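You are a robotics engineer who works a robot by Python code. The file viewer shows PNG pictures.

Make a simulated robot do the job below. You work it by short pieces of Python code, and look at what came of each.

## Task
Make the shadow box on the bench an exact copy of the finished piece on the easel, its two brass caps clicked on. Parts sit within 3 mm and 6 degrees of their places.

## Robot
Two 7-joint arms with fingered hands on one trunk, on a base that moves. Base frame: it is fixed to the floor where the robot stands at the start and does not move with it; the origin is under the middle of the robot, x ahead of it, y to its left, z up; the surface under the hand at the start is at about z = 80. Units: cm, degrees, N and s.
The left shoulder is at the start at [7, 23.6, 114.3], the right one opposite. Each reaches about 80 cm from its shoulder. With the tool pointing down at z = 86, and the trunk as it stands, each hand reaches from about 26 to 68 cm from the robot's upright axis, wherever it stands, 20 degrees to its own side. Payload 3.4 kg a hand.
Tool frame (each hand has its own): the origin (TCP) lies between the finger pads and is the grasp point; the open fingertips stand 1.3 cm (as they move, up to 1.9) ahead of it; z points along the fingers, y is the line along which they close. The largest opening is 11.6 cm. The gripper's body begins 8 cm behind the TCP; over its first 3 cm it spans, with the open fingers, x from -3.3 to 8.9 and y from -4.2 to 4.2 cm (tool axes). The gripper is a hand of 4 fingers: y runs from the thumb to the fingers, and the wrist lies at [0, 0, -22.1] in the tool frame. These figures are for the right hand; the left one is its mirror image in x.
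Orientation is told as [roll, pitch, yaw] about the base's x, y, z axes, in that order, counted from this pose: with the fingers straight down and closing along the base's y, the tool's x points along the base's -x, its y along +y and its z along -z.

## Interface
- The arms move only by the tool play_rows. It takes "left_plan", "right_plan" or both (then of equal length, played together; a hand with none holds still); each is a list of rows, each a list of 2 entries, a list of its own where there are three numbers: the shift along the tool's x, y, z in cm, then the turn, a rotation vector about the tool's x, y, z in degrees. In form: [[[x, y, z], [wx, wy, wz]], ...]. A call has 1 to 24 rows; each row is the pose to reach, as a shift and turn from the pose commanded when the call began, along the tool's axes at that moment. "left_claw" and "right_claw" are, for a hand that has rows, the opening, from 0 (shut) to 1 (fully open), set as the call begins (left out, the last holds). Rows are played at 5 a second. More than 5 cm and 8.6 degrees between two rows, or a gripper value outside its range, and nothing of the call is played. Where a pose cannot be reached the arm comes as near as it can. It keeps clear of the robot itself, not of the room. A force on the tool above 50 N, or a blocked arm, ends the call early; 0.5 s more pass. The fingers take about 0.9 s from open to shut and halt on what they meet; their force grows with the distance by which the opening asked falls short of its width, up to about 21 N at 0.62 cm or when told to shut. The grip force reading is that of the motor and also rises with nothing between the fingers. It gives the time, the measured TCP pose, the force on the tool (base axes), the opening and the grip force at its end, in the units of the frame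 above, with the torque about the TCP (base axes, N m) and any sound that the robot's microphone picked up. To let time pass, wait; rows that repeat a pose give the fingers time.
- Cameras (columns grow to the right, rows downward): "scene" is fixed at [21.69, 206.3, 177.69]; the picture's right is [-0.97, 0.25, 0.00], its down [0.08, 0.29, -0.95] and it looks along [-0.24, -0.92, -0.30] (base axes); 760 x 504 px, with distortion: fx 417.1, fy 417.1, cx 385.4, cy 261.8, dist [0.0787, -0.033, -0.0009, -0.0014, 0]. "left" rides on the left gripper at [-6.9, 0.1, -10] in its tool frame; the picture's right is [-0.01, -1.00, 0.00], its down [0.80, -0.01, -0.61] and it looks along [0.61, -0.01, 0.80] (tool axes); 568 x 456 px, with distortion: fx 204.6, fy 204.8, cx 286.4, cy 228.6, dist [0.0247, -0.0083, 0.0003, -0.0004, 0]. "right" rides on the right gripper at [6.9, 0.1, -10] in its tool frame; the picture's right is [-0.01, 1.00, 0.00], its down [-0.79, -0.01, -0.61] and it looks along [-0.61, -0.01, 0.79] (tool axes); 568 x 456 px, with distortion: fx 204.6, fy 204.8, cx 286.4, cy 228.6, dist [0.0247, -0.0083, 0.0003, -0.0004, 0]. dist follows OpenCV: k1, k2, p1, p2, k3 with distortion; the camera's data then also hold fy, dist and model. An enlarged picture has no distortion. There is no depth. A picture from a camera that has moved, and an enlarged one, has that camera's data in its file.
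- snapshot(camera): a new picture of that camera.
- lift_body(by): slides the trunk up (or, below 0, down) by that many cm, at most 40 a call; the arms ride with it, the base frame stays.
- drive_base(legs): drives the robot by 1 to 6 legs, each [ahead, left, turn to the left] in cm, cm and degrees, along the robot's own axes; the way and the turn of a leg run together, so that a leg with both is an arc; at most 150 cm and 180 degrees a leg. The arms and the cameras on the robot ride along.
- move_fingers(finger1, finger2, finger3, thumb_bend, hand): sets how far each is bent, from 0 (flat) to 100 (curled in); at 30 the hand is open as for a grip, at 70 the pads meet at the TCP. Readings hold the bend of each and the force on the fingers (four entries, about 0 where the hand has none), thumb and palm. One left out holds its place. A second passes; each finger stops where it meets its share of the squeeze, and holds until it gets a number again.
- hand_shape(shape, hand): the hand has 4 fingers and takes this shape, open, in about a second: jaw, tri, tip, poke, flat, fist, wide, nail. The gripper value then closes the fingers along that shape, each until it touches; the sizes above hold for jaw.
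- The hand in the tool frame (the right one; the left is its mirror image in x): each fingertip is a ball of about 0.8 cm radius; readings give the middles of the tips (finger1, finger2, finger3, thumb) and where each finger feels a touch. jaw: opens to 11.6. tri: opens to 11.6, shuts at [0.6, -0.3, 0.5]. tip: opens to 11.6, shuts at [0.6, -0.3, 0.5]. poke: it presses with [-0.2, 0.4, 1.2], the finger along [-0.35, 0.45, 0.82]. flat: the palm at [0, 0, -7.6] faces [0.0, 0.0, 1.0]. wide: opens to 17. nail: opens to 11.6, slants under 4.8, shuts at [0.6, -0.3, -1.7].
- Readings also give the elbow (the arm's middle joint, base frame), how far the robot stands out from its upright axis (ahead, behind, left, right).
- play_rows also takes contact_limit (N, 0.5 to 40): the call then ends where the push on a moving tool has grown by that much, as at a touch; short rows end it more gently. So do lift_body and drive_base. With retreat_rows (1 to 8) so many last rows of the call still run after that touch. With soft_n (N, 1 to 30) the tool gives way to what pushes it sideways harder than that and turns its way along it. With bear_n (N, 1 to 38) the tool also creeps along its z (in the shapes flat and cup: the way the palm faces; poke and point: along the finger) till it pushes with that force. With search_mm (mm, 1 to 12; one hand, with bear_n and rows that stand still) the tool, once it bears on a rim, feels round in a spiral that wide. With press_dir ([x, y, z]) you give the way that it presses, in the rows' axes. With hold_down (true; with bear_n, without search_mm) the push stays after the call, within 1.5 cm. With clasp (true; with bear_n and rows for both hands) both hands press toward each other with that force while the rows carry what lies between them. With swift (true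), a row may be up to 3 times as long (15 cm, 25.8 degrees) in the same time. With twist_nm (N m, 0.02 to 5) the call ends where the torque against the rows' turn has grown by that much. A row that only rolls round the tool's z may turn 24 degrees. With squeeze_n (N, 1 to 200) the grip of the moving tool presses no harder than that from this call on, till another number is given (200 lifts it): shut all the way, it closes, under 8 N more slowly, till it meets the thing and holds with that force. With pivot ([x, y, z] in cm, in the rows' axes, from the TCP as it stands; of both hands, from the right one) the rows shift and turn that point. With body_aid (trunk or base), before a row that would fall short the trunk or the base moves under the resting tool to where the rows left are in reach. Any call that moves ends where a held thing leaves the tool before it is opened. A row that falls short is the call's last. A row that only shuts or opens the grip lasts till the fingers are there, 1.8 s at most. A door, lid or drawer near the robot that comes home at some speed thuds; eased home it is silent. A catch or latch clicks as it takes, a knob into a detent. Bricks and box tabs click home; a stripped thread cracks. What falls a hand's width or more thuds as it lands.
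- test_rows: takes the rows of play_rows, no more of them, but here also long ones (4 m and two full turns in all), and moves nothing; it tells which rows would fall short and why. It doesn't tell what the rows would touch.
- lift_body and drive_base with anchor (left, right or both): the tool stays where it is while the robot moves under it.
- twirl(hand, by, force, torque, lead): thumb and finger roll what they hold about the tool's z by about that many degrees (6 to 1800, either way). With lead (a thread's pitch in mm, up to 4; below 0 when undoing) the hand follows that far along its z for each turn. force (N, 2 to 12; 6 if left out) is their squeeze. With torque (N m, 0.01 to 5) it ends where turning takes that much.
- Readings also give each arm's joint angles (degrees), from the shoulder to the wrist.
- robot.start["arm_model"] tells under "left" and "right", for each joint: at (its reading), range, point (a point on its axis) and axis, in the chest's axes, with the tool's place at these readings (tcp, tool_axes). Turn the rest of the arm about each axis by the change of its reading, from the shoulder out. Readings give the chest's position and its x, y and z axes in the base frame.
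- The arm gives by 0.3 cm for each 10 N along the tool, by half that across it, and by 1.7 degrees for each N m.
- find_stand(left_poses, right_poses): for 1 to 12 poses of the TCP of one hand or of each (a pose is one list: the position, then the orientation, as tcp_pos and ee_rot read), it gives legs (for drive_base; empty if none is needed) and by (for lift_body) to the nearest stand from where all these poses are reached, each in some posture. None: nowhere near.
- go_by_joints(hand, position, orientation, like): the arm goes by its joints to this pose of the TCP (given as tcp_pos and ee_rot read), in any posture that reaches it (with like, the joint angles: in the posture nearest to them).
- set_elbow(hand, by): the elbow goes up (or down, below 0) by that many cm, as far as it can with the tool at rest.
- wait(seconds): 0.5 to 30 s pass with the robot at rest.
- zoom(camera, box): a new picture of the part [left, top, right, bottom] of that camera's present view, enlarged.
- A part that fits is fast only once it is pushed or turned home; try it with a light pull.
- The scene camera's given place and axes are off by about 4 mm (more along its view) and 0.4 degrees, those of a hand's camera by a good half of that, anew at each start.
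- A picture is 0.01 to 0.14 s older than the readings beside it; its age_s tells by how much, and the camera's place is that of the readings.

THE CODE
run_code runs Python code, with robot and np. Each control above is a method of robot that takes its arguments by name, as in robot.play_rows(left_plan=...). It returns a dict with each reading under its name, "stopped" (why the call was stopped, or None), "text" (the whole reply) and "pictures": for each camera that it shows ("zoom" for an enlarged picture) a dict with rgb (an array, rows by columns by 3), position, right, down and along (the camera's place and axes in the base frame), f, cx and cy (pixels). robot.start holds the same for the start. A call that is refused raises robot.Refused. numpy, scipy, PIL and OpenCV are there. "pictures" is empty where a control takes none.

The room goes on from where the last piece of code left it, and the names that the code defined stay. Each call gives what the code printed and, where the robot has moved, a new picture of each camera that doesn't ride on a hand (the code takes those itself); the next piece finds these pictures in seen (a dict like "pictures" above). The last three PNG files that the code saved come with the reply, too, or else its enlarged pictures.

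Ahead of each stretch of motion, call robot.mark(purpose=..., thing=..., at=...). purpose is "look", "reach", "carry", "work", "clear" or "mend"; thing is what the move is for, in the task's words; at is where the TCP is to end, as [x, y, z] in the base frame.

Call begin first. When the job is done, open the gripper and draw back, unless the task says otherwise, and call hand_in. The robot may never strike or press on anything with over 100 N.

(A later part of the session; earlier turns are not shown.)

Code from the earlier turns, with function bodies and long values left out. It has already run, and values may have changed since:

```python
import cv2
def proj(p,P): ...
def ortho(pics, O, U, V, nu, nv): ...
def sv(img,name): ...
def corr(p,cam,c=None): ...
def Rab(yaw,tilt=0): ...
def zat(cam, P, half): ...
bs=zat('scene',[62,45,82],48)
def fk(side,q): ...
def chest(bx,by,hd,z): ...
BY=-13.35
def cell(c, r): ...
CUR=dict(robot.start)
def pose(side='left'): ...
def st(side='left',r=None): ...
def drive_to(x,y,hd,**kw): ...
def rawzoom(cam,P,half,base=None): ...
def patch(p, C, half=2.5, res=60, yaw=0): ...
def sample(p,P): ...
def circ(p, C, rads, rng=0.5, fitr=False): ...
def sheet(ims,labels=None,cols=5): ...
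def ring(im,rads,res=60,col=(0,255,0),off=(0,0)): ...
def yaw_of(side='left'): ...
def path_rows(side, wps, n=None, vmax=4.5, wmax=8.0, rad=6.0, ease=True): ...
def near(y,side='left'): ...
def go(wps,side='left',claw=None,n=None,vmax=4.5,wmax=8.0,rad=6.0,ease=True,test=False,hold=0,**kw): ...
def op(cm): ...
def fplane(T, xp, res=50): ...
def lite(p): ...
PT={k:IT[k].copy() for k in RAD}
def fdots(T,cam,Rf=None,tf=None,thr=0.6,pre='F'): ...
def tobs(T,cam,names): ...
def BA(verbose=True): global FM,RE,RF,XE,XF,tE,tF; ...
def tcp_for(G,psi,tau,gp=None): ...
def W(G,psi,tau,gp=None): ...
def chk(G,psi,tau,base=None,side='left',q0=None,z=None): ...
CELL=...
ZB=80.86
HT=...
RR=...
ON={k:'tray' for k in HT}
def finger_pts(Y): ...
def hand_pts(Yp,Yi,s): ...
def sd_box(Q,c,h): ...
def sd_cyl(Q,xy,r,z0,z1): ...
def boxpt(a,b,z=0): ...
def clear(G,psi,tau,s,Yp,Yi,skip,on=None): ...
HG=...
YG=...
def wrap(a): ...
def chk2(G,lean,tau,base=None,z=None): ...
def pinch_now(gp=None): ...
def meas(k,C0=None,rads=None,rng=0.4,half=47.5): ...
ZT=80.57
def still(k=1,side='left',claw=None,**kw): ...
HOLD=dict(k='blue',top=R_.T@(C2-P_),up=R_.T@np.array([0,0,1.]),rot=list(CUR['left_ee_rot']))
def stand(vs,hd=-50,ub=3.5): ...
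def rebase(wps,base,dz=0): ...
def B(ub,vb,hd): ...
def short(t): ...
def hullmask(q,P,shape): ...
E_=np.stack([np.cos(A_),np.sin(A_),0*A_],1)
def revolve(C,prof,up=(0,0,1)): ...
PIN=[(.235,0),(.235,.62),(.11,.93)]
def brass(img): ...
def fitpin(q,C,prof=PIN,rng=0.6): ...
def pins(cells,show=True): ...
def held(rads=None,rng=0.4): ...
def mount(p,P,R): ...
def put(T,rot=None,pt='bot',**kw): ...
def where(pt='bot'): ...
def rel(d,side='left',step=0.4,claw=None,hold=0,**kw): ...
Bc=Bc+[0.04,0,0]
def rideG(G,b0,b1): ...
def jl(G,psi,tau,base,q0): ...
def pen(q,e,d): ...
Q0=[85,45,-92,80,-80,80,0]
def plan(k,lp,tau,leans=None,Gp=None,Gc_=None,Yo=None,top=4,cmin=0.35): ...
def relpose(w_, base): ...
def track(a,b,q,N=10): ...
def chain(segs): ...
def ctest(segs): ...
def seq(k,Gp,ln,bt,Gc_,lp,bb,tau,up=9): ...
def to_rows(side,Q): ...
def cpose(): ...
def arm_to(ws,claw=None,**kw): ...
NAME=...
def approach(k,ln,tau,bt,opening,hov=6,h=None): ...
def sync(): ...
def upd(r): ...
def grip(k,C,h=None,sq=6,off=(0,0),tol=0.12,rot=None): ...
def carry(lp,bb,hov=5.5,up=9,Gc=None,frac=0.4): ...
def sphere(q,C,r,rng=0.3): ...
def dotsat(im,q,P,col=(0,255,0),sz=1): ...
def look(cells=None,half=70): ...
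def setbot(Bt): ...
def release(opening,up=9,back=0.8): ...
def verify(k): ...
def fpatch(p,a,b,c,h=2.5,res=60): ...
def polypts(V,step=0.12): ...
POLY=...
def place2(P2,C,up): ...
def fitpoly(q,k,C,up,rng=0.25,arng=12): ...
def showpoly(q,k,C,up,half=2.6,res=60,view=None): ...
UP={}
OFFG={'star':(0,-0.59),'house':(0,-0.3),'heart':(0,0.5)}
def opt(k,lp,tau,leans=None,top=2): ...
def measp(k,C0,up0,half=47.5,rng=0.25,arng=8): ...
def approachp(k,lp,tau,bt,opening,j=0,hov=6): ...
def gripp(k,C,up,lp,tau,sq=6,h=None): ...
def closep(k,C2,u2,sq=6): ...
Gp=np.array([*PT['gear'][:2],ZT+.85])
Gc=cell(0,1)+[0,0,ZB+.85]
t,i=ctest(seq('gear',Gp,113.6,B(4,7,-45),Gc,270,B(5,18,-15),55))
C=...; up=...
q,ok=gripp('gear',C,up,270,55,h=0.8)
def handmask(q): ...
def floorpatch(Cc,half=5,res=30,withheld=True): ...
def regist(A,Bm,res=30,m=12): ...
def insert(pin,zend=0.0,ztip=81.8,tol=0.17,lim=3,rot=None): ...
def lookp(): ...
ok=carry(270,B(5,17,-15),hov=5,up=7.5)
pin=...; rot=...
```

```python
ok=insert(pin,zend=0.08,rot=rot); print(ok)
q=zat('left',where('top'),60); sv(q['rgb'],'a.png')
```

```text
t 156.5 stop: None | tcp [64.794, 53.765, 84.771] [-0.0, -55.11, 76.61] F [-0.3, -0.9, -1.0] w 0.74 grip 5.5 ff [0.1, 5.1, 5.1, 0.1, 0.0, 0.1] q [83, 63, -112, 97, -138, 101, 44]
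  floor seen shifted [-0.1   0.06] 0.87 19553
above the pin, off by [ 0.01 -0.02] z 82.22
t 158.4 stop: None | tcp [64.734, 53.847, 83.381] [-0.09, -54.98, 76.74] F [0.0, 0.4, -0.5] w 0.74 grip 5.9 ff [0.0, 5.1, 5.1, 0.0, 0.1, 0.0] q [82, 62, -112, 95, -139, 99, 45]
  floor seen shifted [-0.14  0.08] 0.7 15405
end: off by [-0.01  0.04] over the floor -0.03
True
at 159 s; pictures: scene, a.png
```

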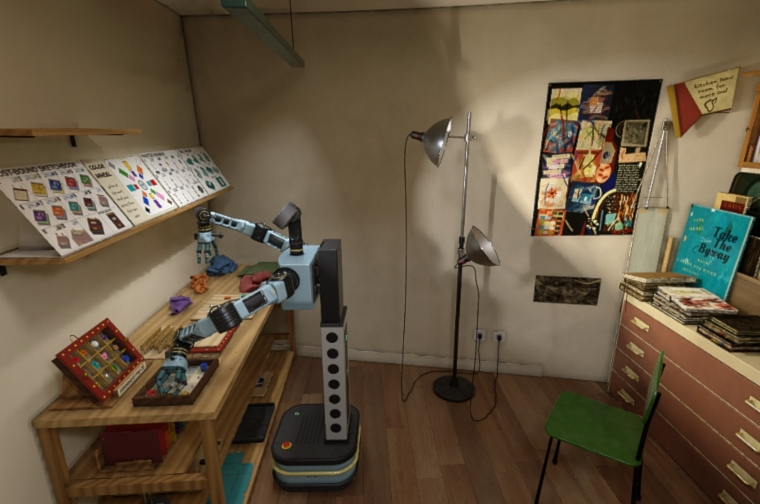

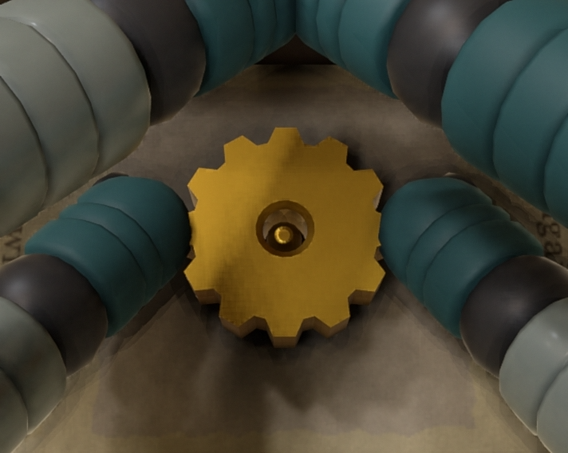

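```python
def verifyp(k):
    C0=cell(*CELL[k])+[0,0,ZB+HT[k]]; C,up,s,q=measp(k,C0,BY,60,0.3,12); print(k,'top off by',np.round(C-C0,2),'turn',round(up-BY,1),round(s,1))
    a=showpoly(q,k,C,up,3,50,BY); h0=zat('scene',C0,16); im=h0['rgb'].copy(); dotsat(im,h0,place2(polypts(POLY[k],.25)[0],C,up),sz=0)
    sv(np.hstack([a,im[100:400,180:580]]),'a.png')
release(3.5,up=7.5); verifyp('gear')
Gp=np.array([*PT['star'][:2],ZT+.85]); Gc=cell(1,0)+[0,0,ZB+.85]
for bt,bb in [(B(4,-10,-45),B(4,18,-28)),(B(4,-10,-45),B(4,24,-28))]: print(ctest(seq('star',Gp,167.7,bt,Gc,0,bb,20)))
```

```text
t 159.6 stop: None | tcp [64.723, 53.807, 83.38] [-0.08, -54.98, 76.74] F [0.2, -0.4, -0.2] w 3.49 grip 0.0 ff [0.1, 0.1, 0.0, 0.0, 0.0, 0.1] q [82, 62, -112, 95, -139, 99, 45]
t 161.1 stop: None | tcp [64.717, 53.132, 91.076] [-0.08, -54.91, 76.64] F [0.2, 0.0, 0.2] w 3.49 grip 0.0 ff [0.1, 0.0, 0.0, 0.0, 0.1, 0.1] q [91, 66, -110, 103, -136, 108, 40]
gear top off by [0.12 0.01 0.  ] turn -0.0 8.3
('every row is in reach', [(-59, [89, 24, -98, 76, -109, 80, -2]), (0, [84, 22, -102, 72, -112, 74, 0]), (0, [93, 24, -99, 77, -106, 82, -3]), (162, [91, 75, -96, 67, -86, 106, 97]), (0, [78, 71, -96, 62, -84, 93, 95])])
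('every row is in reach', [(-59, [89, 24, -98, 76, -109, 80, -2]), (0, [84, 22, -102, 72, -112, 74, 0]), (0, [93, 24, -99, 77, -106, 82, -3]), (162, [92, 73, -97, 75, -82, 105, 108]), (0, [80, 69, -97, 70, -83, 93, 105])])
at 161 s; pictures: scene, a.png
```

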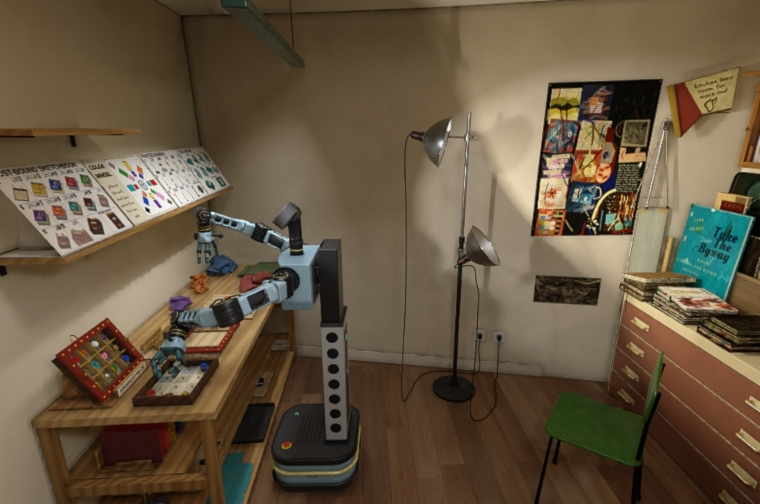

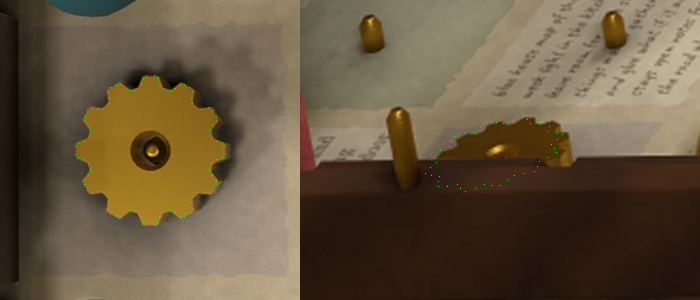

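```python
HG.update(star=.85,house=.85,heart=.85)
C,up,q,ok=approachp('star',0,20,B(4,-8,-45),3.2,j=2)
a=showpoly(q,'star',C,up,3,50)
if ok and np.linalg.norm(C-PT['star'])<0.3:
    q,ok=gripp('star',C,up,0,20); print(ok,pinch_now()[2]-ZT)
sv(a,'a.png'); sv(q['rgb'],'b.png')
```

```text
lean 167.67000000000002 clear (1.85, 'floor')
t 167.1 stop: None | tcp [55.284, -43.231, 88.456] [-0.07, -20.13, -12.14] F [0.5, -0.5, 0.1] w 3.2 grip 0.1 ff [0.0, 0.0, 0.0, 0.0, 0.0, 0.1] q [86, 21, -94, 72, -112, 82, -4]
[2.12, -8.67, -45.5]
seen [ 52.98 -42.58  81.76] [0.09 0.   0.  ] -0.0 8.5
t 170.4 stop: stopped in row 6 (left hand): the force on the tool changed by as much as was asked; the commanded pose now lies on the row's line, as far along as the tool got | tcp [55.046, -42.916, 82.661] [0.14, -20.03, -12.63] F [-0.5, 0.1, 0.6] w 3.21 grip 0.1 ff [0.0, 0.0, 0.8, 0.1, 0.1, 0.0] q [81, 20, -96, 69, -115, 76, -3]
pinch error [-0.01  0.14  0.12] seen [-0.08  0.01  0.  ] -0.0
t 172.1 stop: None | tcp [54.869, -43.03, 82.736] [0.11, -19.95, -12.58] F [0.1, -0.4, 1.3] w 0.65 grip 5.6 ff [0.0, 4.6, 6.4, 0.0, 0.0, 0.0] q [81, 20, -96, 69, -115, 76, -3]
[[-1.88, 0.6, 0.37], [1.87, 1.53, 0.4], [1.86, -1.6, 0.46], [-1.91, -0.63, 0.43]]
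moved by [-0.23  0.09  0.  ] -0.0
True 1.0477255445523213
at 172 s; pictures: scene, a.png, b.png
```

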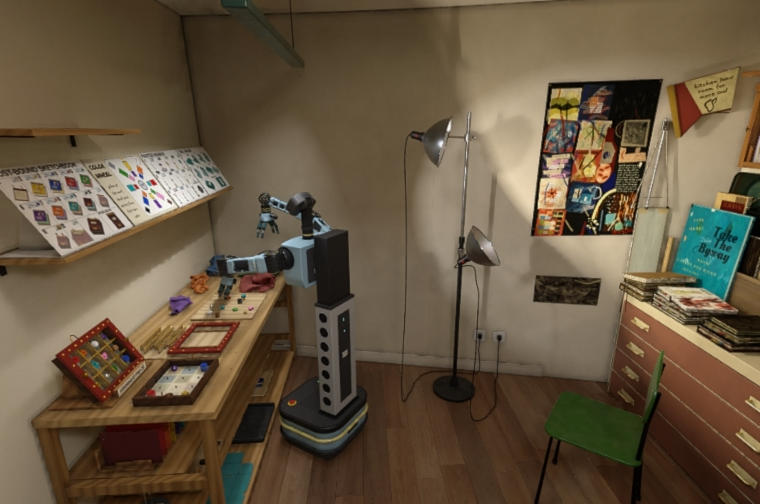

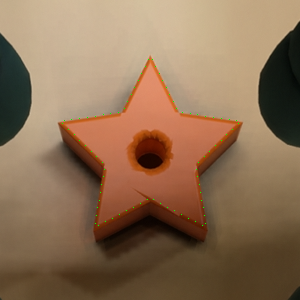

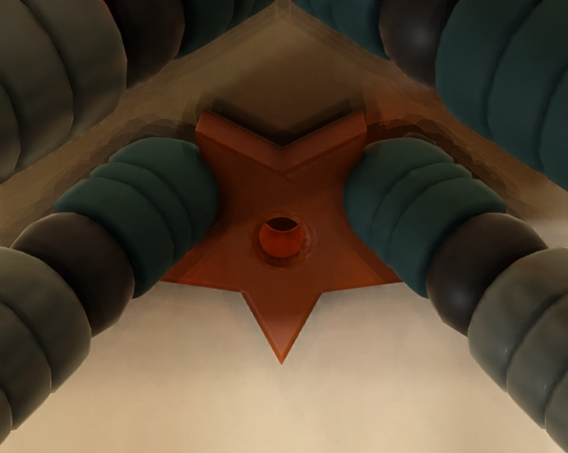

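```python
h0=zat('scene',where('top'),16); sv(h0['rgb'],'b.png')
ok=carry(0,B(4,20,-28),hov=5.5,up=8)
if ok: pin,rot=lookp()
```

```text
t 177.7 stop: None | tcp [59.719, -25.742, 90.858] [-0.03, -20.29, 51.96] F [0.5, 1.1, -0.2] w 0.64 grip 6.5 ff [0.0, 5.3, 5.3, 0.0, 0.0, 0.0] q [86, 43, -90, 86, -106, 103, 49]
[8.44, 18.73, -28.0] None
t 183.9 stop: None | tcp [67.604, 46.339, 88.334] [0.38, -20.17, 166.35] F [-0.5, -0.3, 0.1] w 0.61 grip 6.0 ff [0.0, 5.2, 5.2, 0.0, 0.0, 0.0] q [76, 75, -82, 71, -88, 103, 101]
(1, 0) [-0.06 -0.06] 0.96 | (1, 1) [-0.02 -0.06] 0.93 | (1, 2) [ 0.04 -0.07] 1.0 | (2, 1) [ 0. -0.] 0.98 | (2, 2) [ 0.05 -0.02] 0.99 | (3, 1) [0.02 0.03] 0.92 | 
shift in hand [-0.08  0.02  0.  ] -0.0 5.1 turn off by -0.1 pin offset [ 0.01 -0.04  0.  ]
at 184 s; pictures: scene, b.png, a.png
```

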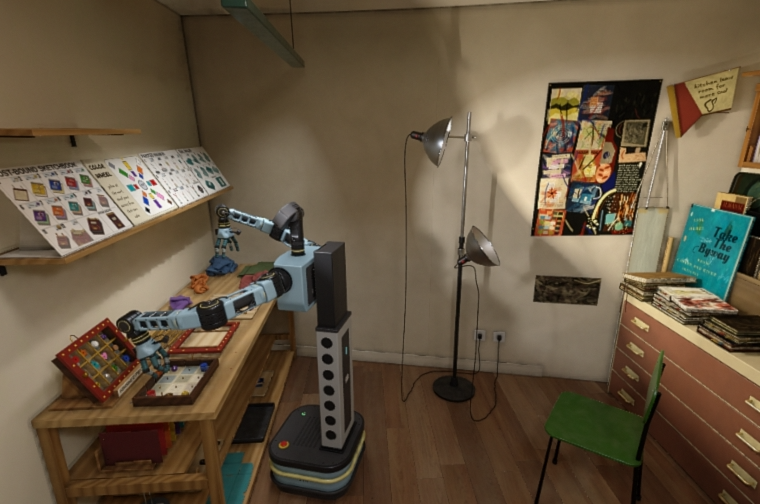

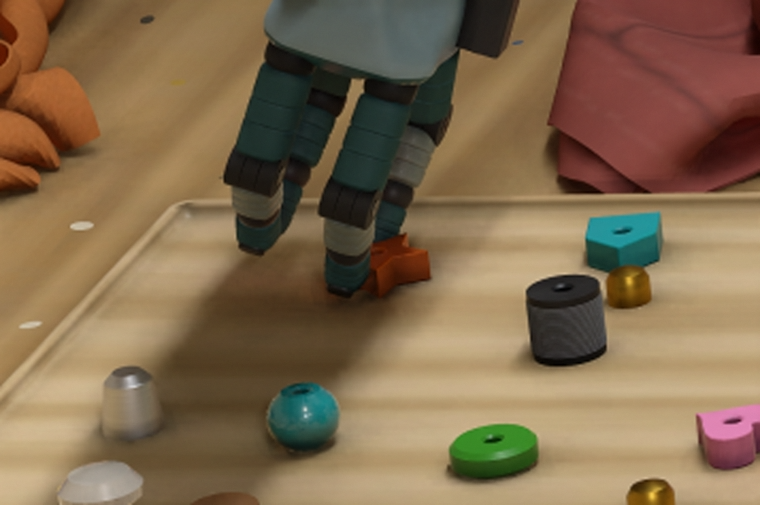

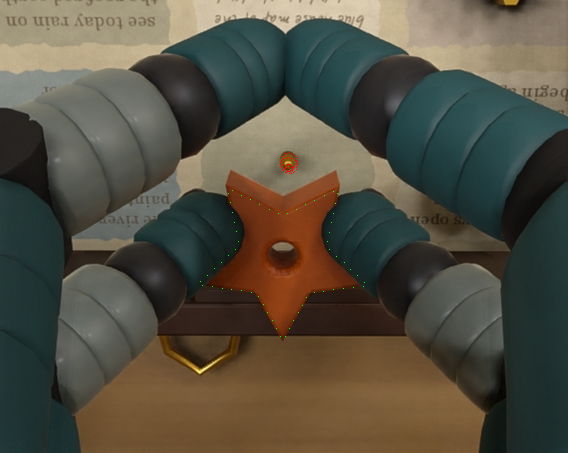

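```python
pin=cell(1,0)+[-0.06,-0.06,0]
ok=insert(pin,zend=0.03,rot=rot); print(ok)
q=zat('left',where('top'),60); sv(q['rgb'],'a.png')
```

```text
t 188.5 stop: None | tcp [67.032, 46.686, 84.442] [-0.19, -19.66, 166.64] F [-0.1, 0.8, -0.8] w 0.61 grip 5.8 ff [0.0, 5.1, 5.0, 0.0, 0.0, 0.1] q [71, 75, -83, 71, -88, 97, 101]
  floor seen shifted [-0.06  0.11] 0.93 1970
above the pin, off by [0.09 0.07] z 82.27
t 190.3 stop: None | tcp [66.965, 46.465, 83.133] [-0.19, -19.65, 166.63] F [0.5, -0.2, -0.3] w 0.61 grip 5.9 ff [0.0, 5.0, 5.2, 0.0, 0.1, 0.0] q [70, 74, -84, 71, -87, 95, 101]
  floor seen shifted [-0.09 -0.05] 0.92 2064
end: off by [0.06 0.02] over the floor 0.1
True
at 191 s; pictures: scene, a.png
```

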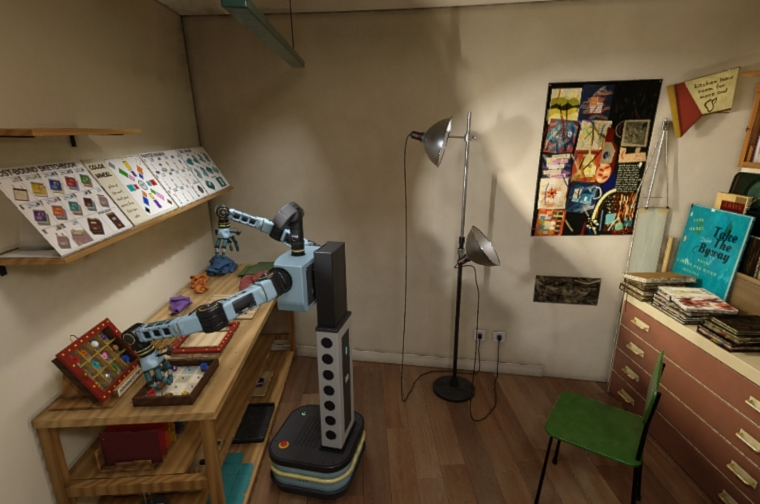

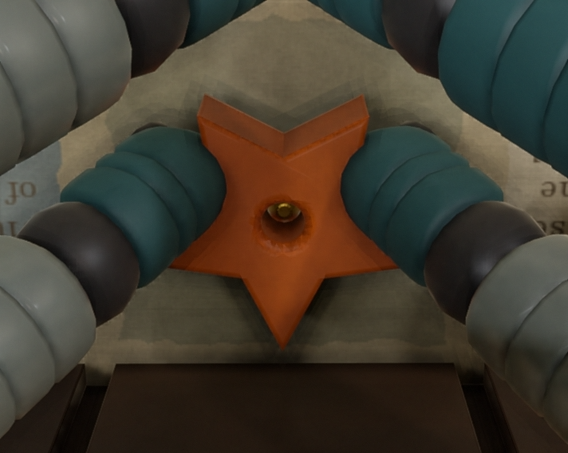

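```python
release(2.7,up=8,back=0); verifyp('star')
Gp=np.array([*PT['house'][:2],ZT+.9]); Gc=cell(1,1)+[0,0,ZB+.9]
for tau in (20,):
  for bt,bb in [(B(4,-2,-45),B(4,20,-25))]: print(ctest(seq('house',Gp,88.7,bt,Gc,0,bb,tau)), clear(Gp+[0,-.3,0],88.7+180,-tau,1,2.6,2.6,'house'), clear(Gc,BY+180,-tau,1,2.5,2.5,'house'))
```

```text
t 191.5 stop: None | tcp [66.969, 46.464, 83.144] [-0.19, -19.63, 166.63] F [0.2, -0.3, 0.8] w 2.75 grip 0.0 ff [0.1, 0.0, 0.0, 0.0, 0.0, 0.1] q [70, 74, -84, 71, -88, 95, 101]
t 193.1 stop: None | tcp [66.857, 46.536, 90.998] [-0.12, -19.72, 166.63] F [0.2, -0.1, 0.5] w 2.76 grip 0.0 ff [0.0, 0.1, 0.0, 0.0, 0.1, 0.1] q [77, 77, -79, 75, -88, 107, 103]
star top off by [-0.28  0.05  0.  ] turn -0.3 7.1
('every row is in reach', [(-241, [86, 17, -94, 74, -97, 64, -78]), (0, [80, 15, -96, 70, -100, 59, -79]), (0, [88, 17, -92, 75, -95, 68, -78]), (238, [89, 82, -93, 87, -84, 106, 107]), (0, [77, 79, -94, 83, -85, 92, 105])]) (1.9, 'floor') (0.88, 'gear')
at 193 s; pictures: scene, a.png
```

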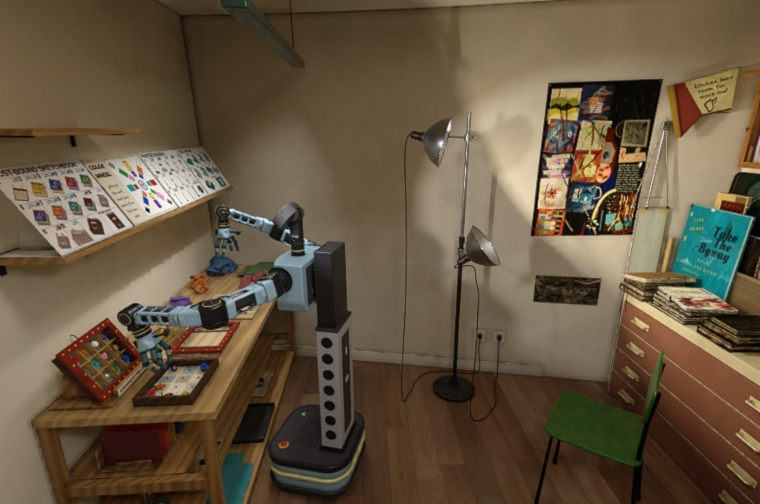

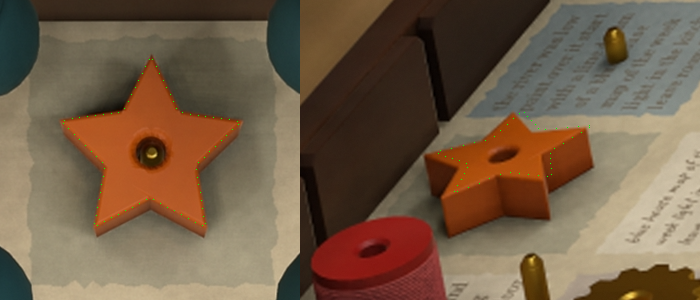

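```python
def boxshift():
    p=zat('scene',[62,45,82],48); 
    g=lambda q: ortho(q,boxpt(-13.3,-11.5,85.5),np.array([np.cos(np.radians(BY)),np.sin(np.radians(BY)),0])/20,[0,0,-1/20],460,130).astype(np.float32).mean(2)
    b=dict(bs); 
    for k_ in('position','right','down','along'): b[k_]=p[k_]
    A=g(b); Bq=g(p); s=cv2.matchTemplate(Bq[40:],A[50:-10,10:-10],cv2.TM_CCOEFF_NORMED); i,j=np.unravel_index(s.argmax(),s.shape); print('box shift (px of 0.5 mm)',j-10,i-10,round(float(s.max()),2))
boxshift()
t,i=ctest(seq('house',Gp,268.7,B(4,-13,-45),Gc,180,B(5,20,-15),20)); print(t,i,clear(Gp+[0,-.3,0],88.7,-20,1,2.6,2.6,'house'),clear(Gp+[0,-.3,0],88.7,-20,1,2.1,.6,'house'),clear(Gc,BY,-20,1,2.5,2.5,'house'),clear(Gc,BY,-20,1,2.1,.6,'house'))
HG.update(house=.92,heart=.92)
if t.startswith('every'):
    C,up,q,ok=approachp('house',180,22,B(4,-13,-45),3.7)
    sv(showpoly(q,'house',C,up,3,50),'a.png')
```

```text
box shift (px of 0.5 mm) 0 -1 0.98
every row is in reach [(-61, [85, 15, -93, 67, -91, 104, 96]), (0, [82, 12, -99, 62, -91, 97, 95]), (0, [92, 15, -98, 68, -83, 104, 97]), (-132, [95, 89, -99, 112, -100, 68, -63]), (0, [79, 86, -99, 108, -107, 54, -60])] (0.95, 'cap2') (0.15, 'cap2') (0.88, 'gear') (0.32, 'star')
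lean 268.68 clear (1.09, 'cap2')
t 198.8 stop: None | tcp [43.631, -41.363, 88.624] [-0.18, -22.0, 88.69] F [0.0, -0.4, -0.4] w 3.7 grip 0.0 ff [0.0, 0.1, 0.1, 0.0, 0.0, 0.0] q [87, 11, -95, 63, -88, 105, 96]
[1.22, -13.68, -44.8]
seen [ 43.84 -42.29  81.79] [-0.06  0.04  0.  ] -0.0 8.6
at 199 s; pictures: scene, a.png
```

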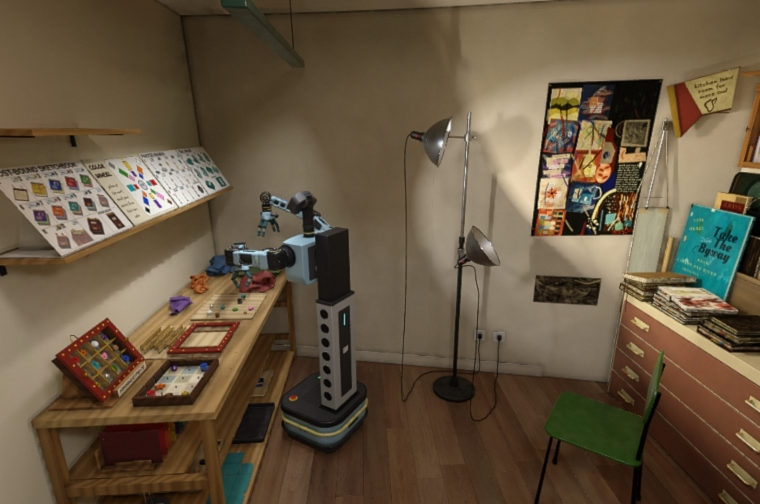

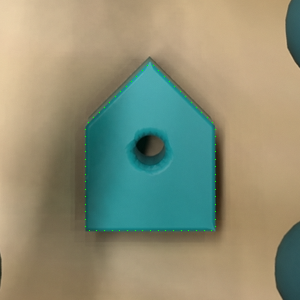

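```python
print(clear(Gp+[0,-.3,0],88.7,-27,1,2.1,.6,'house'))
q,ok=gripp('house',C,up,180,27); print(ok,pinch_now()[2]-ZT); sv(q['rgb'],'b.png')
if ok and min(CUR['left_finger forces'][1:3])>3:
    ok=carry(180,B(5,20,-15),hov=5.5,up=8)
    if ok: pin,rot=lookp()
```

```text
(0.61, 'cap2')
t 201.6 stop: None | tcp [43.967, -41.136, 82.826] [0.25, -27.06, 88.6] F [0.0, 0.7, 0.5] w 3.7 grip 0.0 ff [0.0, 0.1, 0.8, 0.1, 0.0, 0.0] q [81, 4, -99, 50, -91, 104, 90]
pinch error [-0.03 -0.05  0.03] seen [0.13 0.04 0.  ] -0.0
t 204.1 stop: None | tcp [44.017, -41.144, 82.817] [0.21, -27.02, 88.69] F [0.1, 0.6, 0.4] w 0.41 grip 5.7 ff [0.0, 5.6, 5.5, 0.0, 0.0, 0.0] q [81, 4, -99, 50, -91, 103, 90]
[[-1.88, 0.87, 0.46], [1.87, 1.84, 0.41], [1.9, -1.89, 0.39], [-1.9, -0.45, 0.47]]
moved by [ 0.01 -0.03  0.  ] -0.7
True 0.9384061583158143
t 206.5 stop: None | tcp [51.995, -31.274, 90.904] [0.04, -27.14, 35.74] F [0.1, 0.0, -0.3] w 0.38 grip 6.2 ff [0.0, 5.0, 4.9, 0.1, 0.1, 0.0] q [100, 37, -108, 101, -101, 99, 54]
[8.93, 19.17, -15.3] None
t 212.8 stop: None | tcp [64.865, 46.894, 88.718] [0.06, -26.97, -13.3] F [0.0, -0.3, 0.4] w 0.38 grip 6.1 ff [0.0, 4.9, 5.0, 0.0, 0.0, 0.0] q [103, 95, -114, 119, -110, 58, -58]
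(1, 2) [ 0.1  -0.12] 0.97 | (2, 0) [ 0.1  -0.05] 0.94 | (3, 1) [ 0.14 -0.06] 0.91 | 
shift in hand [0.02 0.01 0.  ] 0.6 9.9 turn off by -0.0 pin offset [ 0.1  -0.06  0.  ]
at 213 s; pictures: scene, b.png, a.png
```

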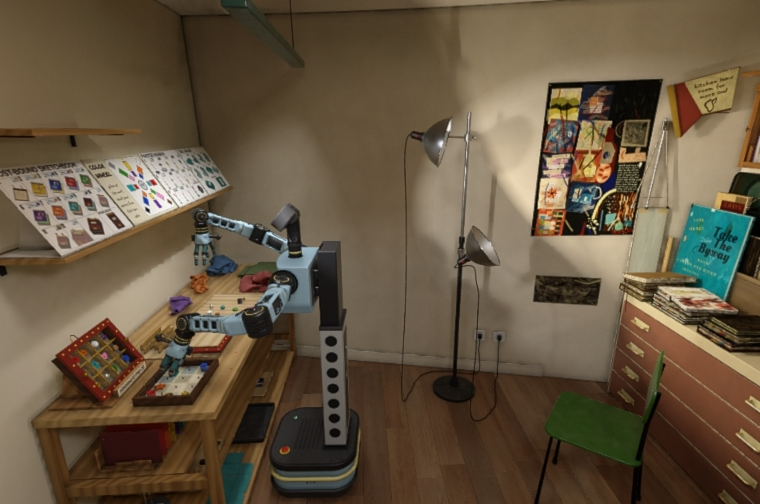

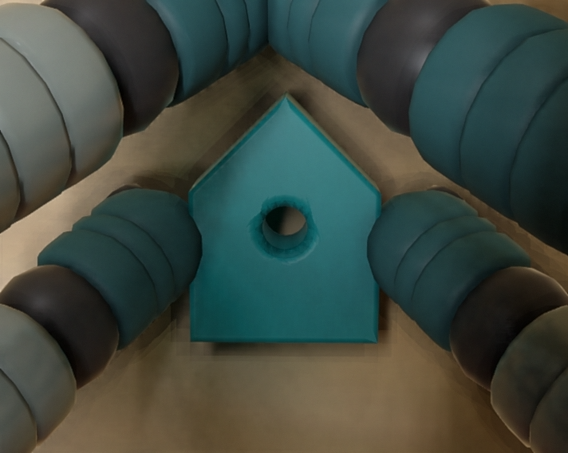

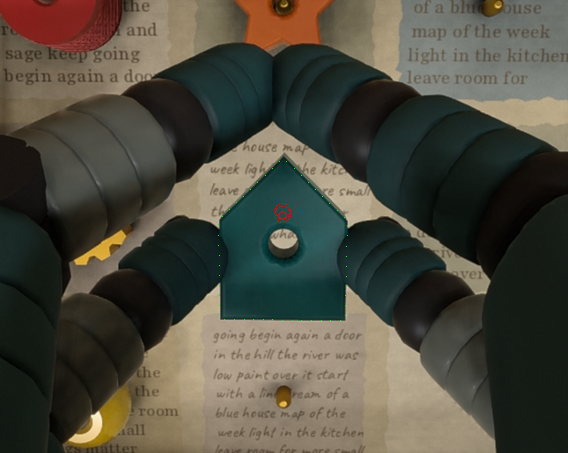

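```python
pin=cell(1,1)+[0.1,-0.09,0]; setbot(where()+Rab(BY)[:,1]*0.03)
ok=insert(pin,zend=0.03,rot=rot); print(ok)
q=zat('left',where('top'),60); sv(q['rgb'],'a.png')
```

```text
t 215.0 stop: None | tcp [64.457, 46.957, 84.424] [0.11, -27.11, -13.38] F [0.1, 0.0, -0.4] w 0.38 grip 5.2 ff [0.0, 4.9, 4.9, 0.1, 0.1, 0.0] q [98, 93, -117, 117, -115, 50, -55]
  floor seen shifted [0.01 0.05] 0.88 3818
above the pin, off by [-0.04 -0.11] z 82.19
t 216.6 stop: None | tcp [64.358, 46.998, 83.109] [-0.02, -26.95, -13.23] F [0.4, -0.4, -0.4] w 0.38 grip 5.6 ff [0.0, 5.0, 5.0, 0.1, 0.1, 0.0] q [96, 92, -118, 116, -117, 48, -54]
  floor seen shifted [-0.09 -0.07] 0.85 3760
end: off by [-0.06  0.04] over the floor 0.02
True
at 217 s; pictures: scene, a.png
```

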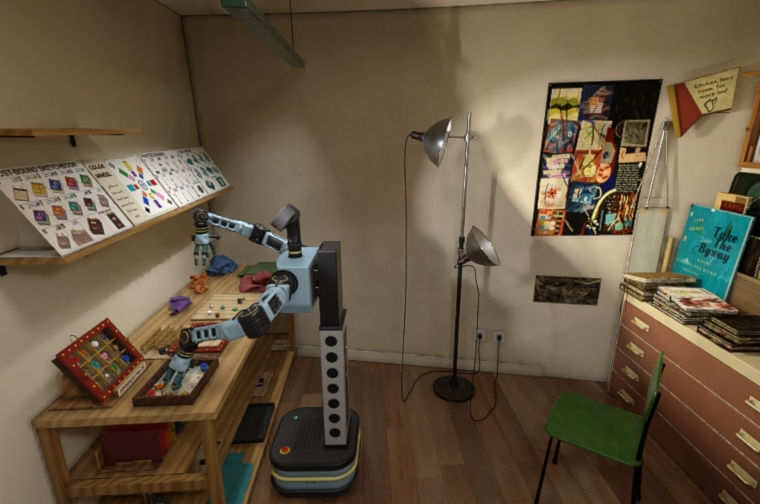

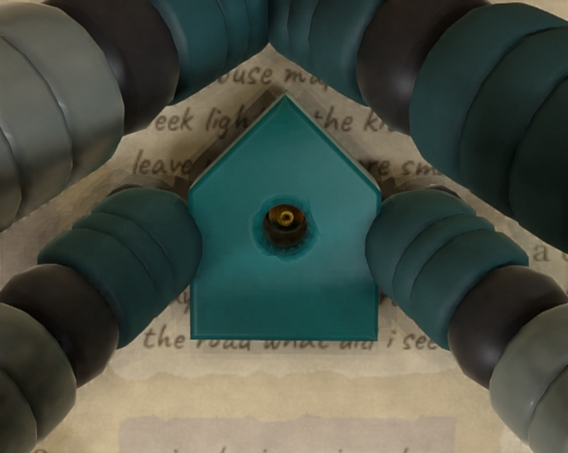

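```python
release(3.3,up=8,back=0); verifyp('house')
Gp=place2(np.array([OFFG['heart']]),[*PT['heart'][:2],ZT+.92],UP['heart'])[0]; Gc=cell(2,1)+place2(np.array([OFFG['heart']]),[0,0,ZB+.92],BY)[0]
for bt,bb in [(B(4,14,-40),B(4,18,-25)),(B(4,14,-45),B(4,20,-22))]: print(ctest(seq('heart',Gp,144.8,bt,Gc,0,bb,25)))
print(clear(Gp,144.8+180,-25,1,2.9,2.9,'heart'),clear(Gc,BY+180,-25,1,2.7,2.7,'heart'),clear(Gc,BY+180,-25,1,2.3,.6,'heart'))
```

```text
t 217.6 stop: None | tcp [64.352, 46.975, 83.118] [-0.04, -26.97, -13.26] F [-0.8, -0.2, 0.6] w 3.39 grip 0.0 ff [0.0, 0.1, 0.0, 0.0, 0.0, 0.0] q [96, 92, -118, 116, -117, 48, -54]
t 219.2 stop: None | tcp [64.335, 47.16, 91.097] [-0.01, -27.03, -13.32] F [0.3, 0.1, -0.8] w 3.42 grip 0.1 ff [0.0, 0.0, 0.0, 0.0, 0.0, 0.0] q [105, 96, -110, 120, -108, 62, -60]
house top off by [-0.05 -0.01  0.  ] turn -0.0 8.4
('every row is in reach', [(3, [92, 3, -102, 90, -113, 80, 6]), (0, [87, 1, -108, 86, -117, 74, 8]), (0, [97, 3, -101, 91, -108, 80, 5]), (187, [99, 75, -105, 85, -78, 107, 112]), (0, [85, 71, -104, 80, -80, 95, 109])])
('every row is in reach', [(8, [93, 10, -102, 96, -114, 81, 9]), (0, [88, 8, -108, 92, -118, 75, 12]), (0, [98, 10, -102, 96, -109, 81, 9]), (179, [99, 67, -106, 83, -75, 106, 115]), (0, [86, 64, -104, 79, -79, 95, 112])])
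(0.83, 'cap1') (0.34, 'house') (0.63, 'house')
at 219 s; pictures: scene, a.png
```

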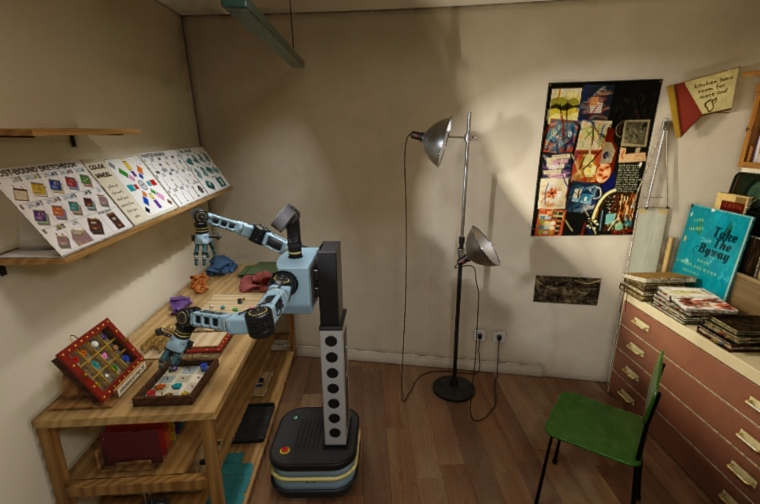

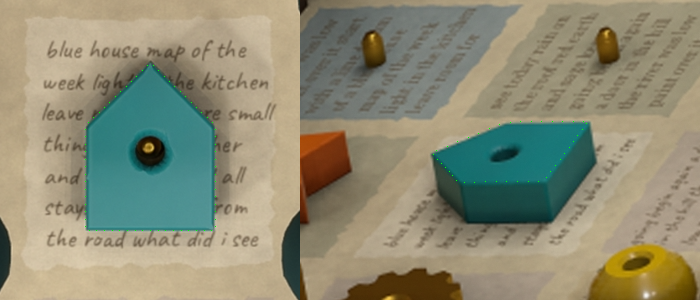

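```python
bt=B(4,15,-36); t,i=ctest(seq('heart',Gp,144.8,bt,Gc,0,bt,25)); print(t,i)
bb=None
if not t.startswith('every'): bt=B(4,14,-40); bb=B(4,18,-25)
C,up,q,ok=approachp('heart',0,25,bt,4.2)
if ok and np.linalg.norm(C-PT['heart'])<0.3:
    q,ok=gripp('heart',C,up,0,25); print(ok,pinch_now()[2]-ZT)
sv(q['rgb'],'b.png')
```

```text
every row is in reach [(-1, [91, -4, -101, 82, -112, 78, 1]), (0, [86, -6, -107, 78, -116, 73, 4]), (0, [96, -4, -101, 83, -108, 79, 1]), (202, [93, 97, -97, 90, -84, 111, 106]), (0, [77, 93, -98, 85, -81, 94, 104])]
lean 144.78 clear (0.83, 'cap1')
t 225.2 stop: None | tcp [39.963, -23.321, 88.648] [-0.03, -25.08, -35.24] F [1.1, 0.5, 0.4] w 4.25 grip 0.1 ff [0.1, 0.0, 0.1, 0.1, 0.1, 0.1] q [92, -5, -101, 83, -113, 79, 2]
[7.18, 13.85, -35.7]
seen [ 39.16 -22.57  81.76] [0.09 0.05 0.  ] -0.0 6.6
t 228.0 stop: None | tcp [40.052, -23.143, 82.75] [-0.06, -25.04, -35.15] F [-0.3, -0.1, 0.2] w 4.25 grip 0.0 ff [0.0, 0.3, 0.1, 0.0, 0.0, 0.0] q [86, -6, -106, 80, -118, 74, 4]
pinch error [0.03 0.07 0.  ] seen [ 0.03 -0.06  0.  ] -0.0
t 233.2 stop: None | tcp [39.951, -23.228, 82.845] [0.17, -24.88, -35.27] F [0.0, 0.2, 1.8] w 0.55 grip 6.1 ff [0.0, 6.5, 5.7, 0.0, 0.0, 0.0] q [86, -6, -106, 80, -118, 74, 4]
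[[-1.91, 0.83, 0.45], [1.9, 2.04, 0.33], [1.87, -2.17, 0.48], [-1.92, -0.36, 0.39]]
moved by [ 0.   -0.09  0.  ] -0.3
True 1.0220401101710905
at 233 s; pictures: scene, b.png
```

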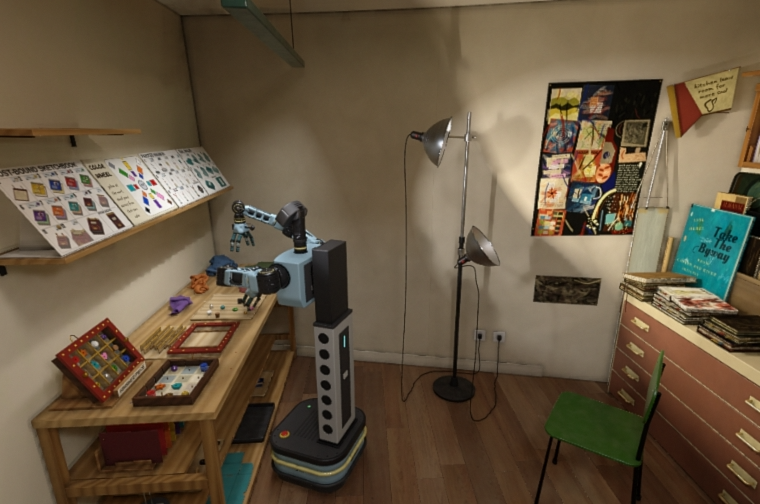

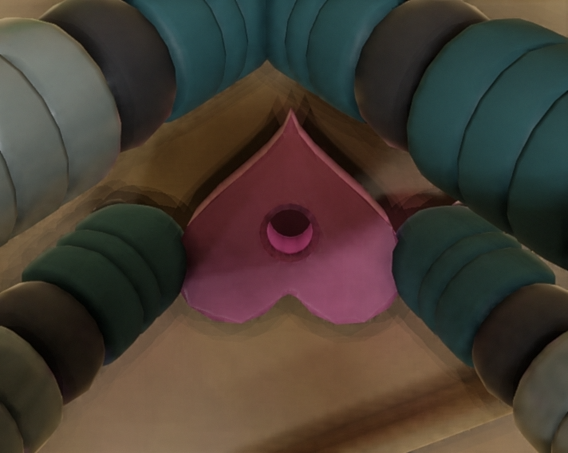

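```python
ok=carry(0,bb,hov=5.5,up=8,Gc=Gc)
if ok: pin,rot=lookp()
```

```text
t 241.5 stop: None | tcp [61.089, 41.728, 88.704] [-0.44, -24.66, 166.9] F [-0.4, -0.1, 0.3] w 0.55 grip 6.1 ff [0.1, 4.9, 4.9, 0.1, 0.0, 0.0] q [100, 97, -107, 90, -85, 106, 106]
(1, 2) [-0.02 -0.03] 0.99 | (2, 0) [ 0.01 -0.01] 0.94 | (2, 2) [-0.   -0.04] 0.94 | 
shift in hand [ 0.11 -0.03  0.  ] -0.0 6.2 turn off by -0.1 pin offset [-0.   -0.03  0.  ]
at 242 s; pictures: scene, a.png
```

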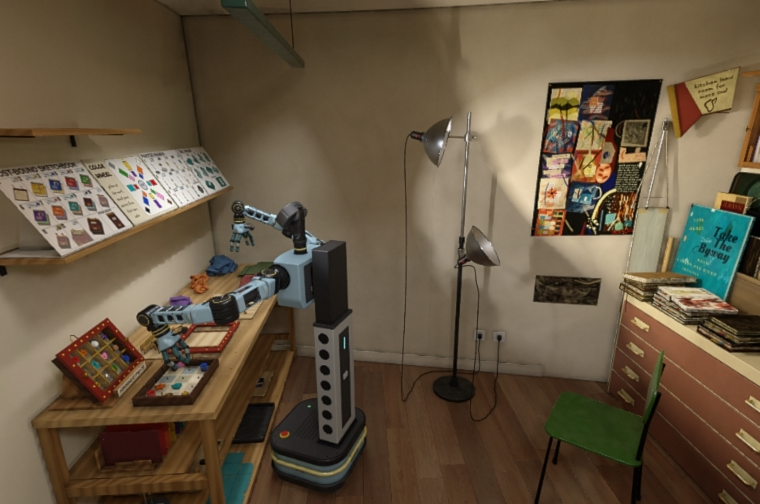

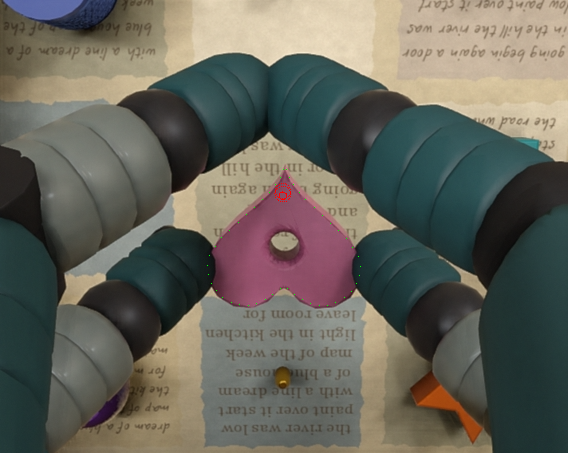

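```python
ok=insert(pin,zend=0.03,rot=rot); print(ok)
q=zat('left',where('top'),60); sv(q['rgb'],'a.png')
```

```text
t 243.8 stop: None | tcp [60.894, 41.674, 84.362] [0.15, -24.96, 166.98] F [-0.1, 0.1, -0.2] w 0.55 grip 5.6 ff [0.1, 4.9, 4.9, 0.0, 0.0, 0.1] q [95, 95, -111, 88, -83, 98, 105]
  floor seen shifted [-0.03 -0.02] 0.69 6511
above the pin, off by [-0.04 -0.05] z 82.08
t 245.3 stop: None | tcp [60.883, 41.69, 83.1] [0.14, -25.01, 167.01] F [-0.4, 0.2, 0.1] w 0.55 grip 5.5 ff [0.0, 4.8, 5.0, 0.1, 0.1, 0.0] q [94, 94, -112, 87, -83, 96, 105]
  floor seen shifted [-0.05  0.02] 0.53 6307
end: off by [-0.03 -0.07] over the floor -0.05
True
at 245 s; pictures: scene, a.png
```

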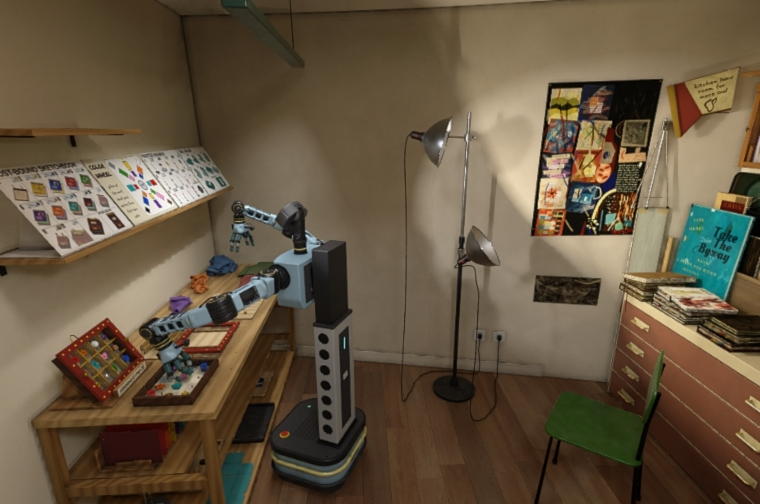

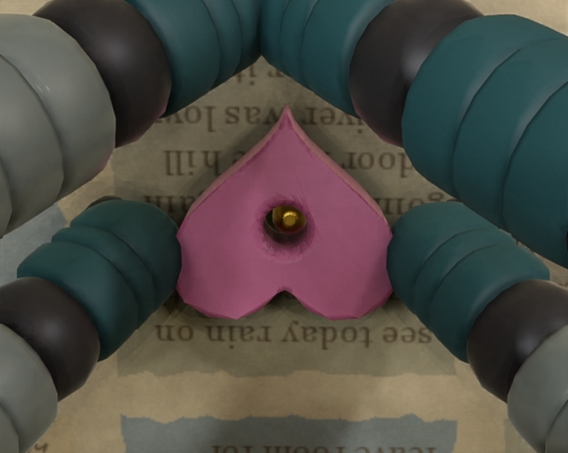

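```python
release(3.8,up=8,back=0); verifyp('heart')
here=tuple(CUR['robot x, y, heading'])
HG.update(green=.88)
for k,lp,tau,lns in [('green',180,25,(120,140)),('cork',270,22,(120,150,200)),('white',0,20,(120,150)),('thimble',180,25,(90,120))]:
    Gp=np.array([*PT[k][:2],ZT+HG[k]]); Gc=cell(*CELL[k])+[0,0,ZB+HG[k]]
    print('==',k,clear(Gc,lp+BY+180,-tau,1,YG[k]+.35,YG[k]+.35,k),clear(Gc,lp+BY+180,-tau,1,YG[k],.6,k))
    for ln in lns:
        t,i=ctest(seq(k,Gp,ln,here,Gc,lp,here,tau,8)); print(ln,clear(Gp,ln+180,-tau,1,YG[k]+.55,YG[k]+.55,k),clear(Gp,ln+180,-tau,1,YG[k],.6,k),t[:100],i[1][1],round(jl(Gp,ln+180,tau,here,Q0)[2]),i[4][1],i[0][0],i[3][0])
```

```text
t 246.3 stop: None | tcp [60.88, 41.673, 83.112] [0.16, -24.98, 166.99] F [0.3, 0.8, -0.3] w 3.85 grip 0.1 ff [0.0, 0.0, 0.0, 0.0, 0.1, 0.0] q [94, 94, -112, 87, -83, 96, 105]
t 247.8 stop: None | tcp [60.971, 41.631, 91.163] [0.16, -24.92, 167.01] F [0.3, 0.6, 0.4] w 3.89 grip 0.0 ff [0.0, 0.0, 0.0, 0.0, 0.1, 0.1] q [98, 98, -101, 91, -84, 110, 107]
heart top off by [-0.06 -0.21  0.  ] turn -1.4 9.0
== green (0.27, 'blue') (0.47, 'blue')
120 (1.52, 'tealbead') (2.19, 'floor') left hand would fall short: row 20, 21, 22, 23, 24 (row 20: joint 4 at its end (1 is at the shoulder [85, 4, -104, 72, -111, 58, -37] 50 [81, 138, -110, 131, -113, 43, -67] -227 47
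140 (2.19, 'floor') (2.19, 'floor') left hand would fall short: row 20, 21, 22, 23, 24 (row 20: joint 4 at its end (1 is at the shoulder [86, -2, -107, 68, -112, 65, -15] 51 [84, 139, -111, 131, -114, 45, -68] -207 27
== cork (0.75, 'blue') (0.96, 'blue')
120 (0.43, 'white') (0.59, 'white') every row is in reach [84, 20, -100, 78, -108, 60, -50] 48 [69, 99, -90, 120, -113, 87, 48] -227 137
150 (0.62, 'white') (0.55, 'white') every row is in reach [87, 14, -104, 75, -111, 68, -15] 49 [75, 99, -95, 120, -114, 88, 48] -197 107
200 (0.98, 'white') (2.08, 'white') every row is in reach [86, -1, -107, 54, -104, 83, 25] 54 [82, 99, -101, 120, -114, 89, 47] -147 57
== white (0.66, 'star') (0.94, 'star')
120 (2.6, 'floor') (2.6, 'floor') every row is in reach [82, 6, -96, 49, -99, 61, -68] 55 [76, 86, -92, 76, -83, 93, 101] -227 227
150 (2.6, 'floor') (2.6, 'floor') every row is in reach [83, 0, -100, 44, -104, 66, -35] 56 [77, 86, -94, 76, -83, 93, 101] -197 197
== thimble (0.92, 'wall') (0.85, 'house')
90 (1.79, 'tealbead') (2.0, 'tealbead') left hand would fall short: row 14, 15, 16 (row 14: the arm is stretched; short by 0.4 cm and 1.0 de [77, -10, -88, 20, -87, 57, -117] 58 [73, 138, -106, 121, -97, 35, -83] -257 77
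120 (2.41, 'floor') (2.41, 'floor') left hand would fall short: row 14, 15 (row 14: the arm is stretched; short by 1.9 cm and 6.0 degree [78, -14, -95, 20, -97, 54, -78] 58 [84, 140, -109, 121, -100, 43, -85] -227 47
at 248 s; pictures: scene, a.png
```

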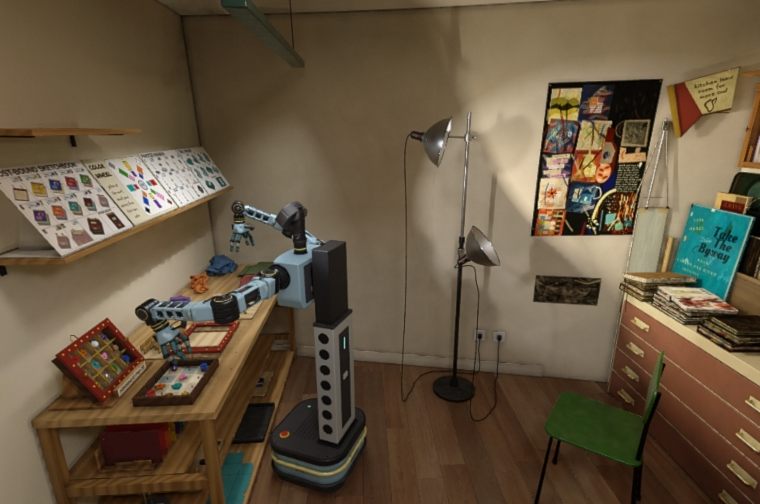

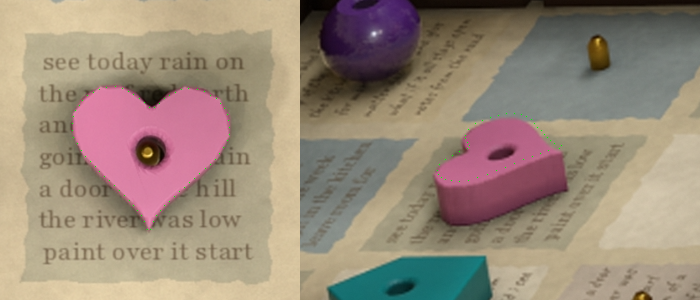

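```python
C,q=approach('cork',195,22,None,3.3)
q,ok=grip('cork',C,tol=0.28) if np.linalg.norm(C-PT['cork'])<0.3 else (q,False)
print(ok); im=q['rgb'].copy()
if ok: dotsat(im,q,where('top')+E_*1.15); dotsat(im,q,where()+E_*.95,(255,0,0))
sv(im,'a.png')
```

```text
t 252.8 stop: None | tcp [56.799, -16.345, 89.311] [0.06, -21.83, 14.82] F [0.5, -0.7, -0.9] w 3.25 grip 0.1 ff [0.0, 0.1, 0.0, 0.0, 0.0, 0.0] q [93, 4, -102, 64, -103, 88, 22]
[7.18, 13.85, -35.7]
seen [ 55.45 -16.76  82.96] [-0.02 -0.12  0.  ] 6.7
t 256.4 stop: None | tcp [56.957, -16.215, 83.251] [0.13, -21.84, 14.88] F [0.3, -1.2, 0.8] w 3.24 grip 0.1 ff [0.0, 1.2, 0.0, 0.0, 0.0, 0.0] q [87, 2, -105, 60, -106, 83, 23]
pinch error [0.03 0.1  0.01] seen [-0.05  0.05  0.  ]
t 258.4 stop: None | tcp [57.116, -16.051, 83.144] [0.12, -21.78, 14.9] F [0.1, 0.2, 0.1] w 0.58 grip 6.1 ff [0.0, 5.4, 5.3, 0.1, 0.0, 0.1] q [87, 2, -105, 60, -106, 83, 23]
[[-1.91, 0.68, 0.4], [1.93, 1.71, 0.37], [1.92, -1.69, 0.4], [-1.91, -0.52, 0.43]]
moved by [-0.04  0.23  0.  ]
True
at 258 s; pictures: scene, a.png
```

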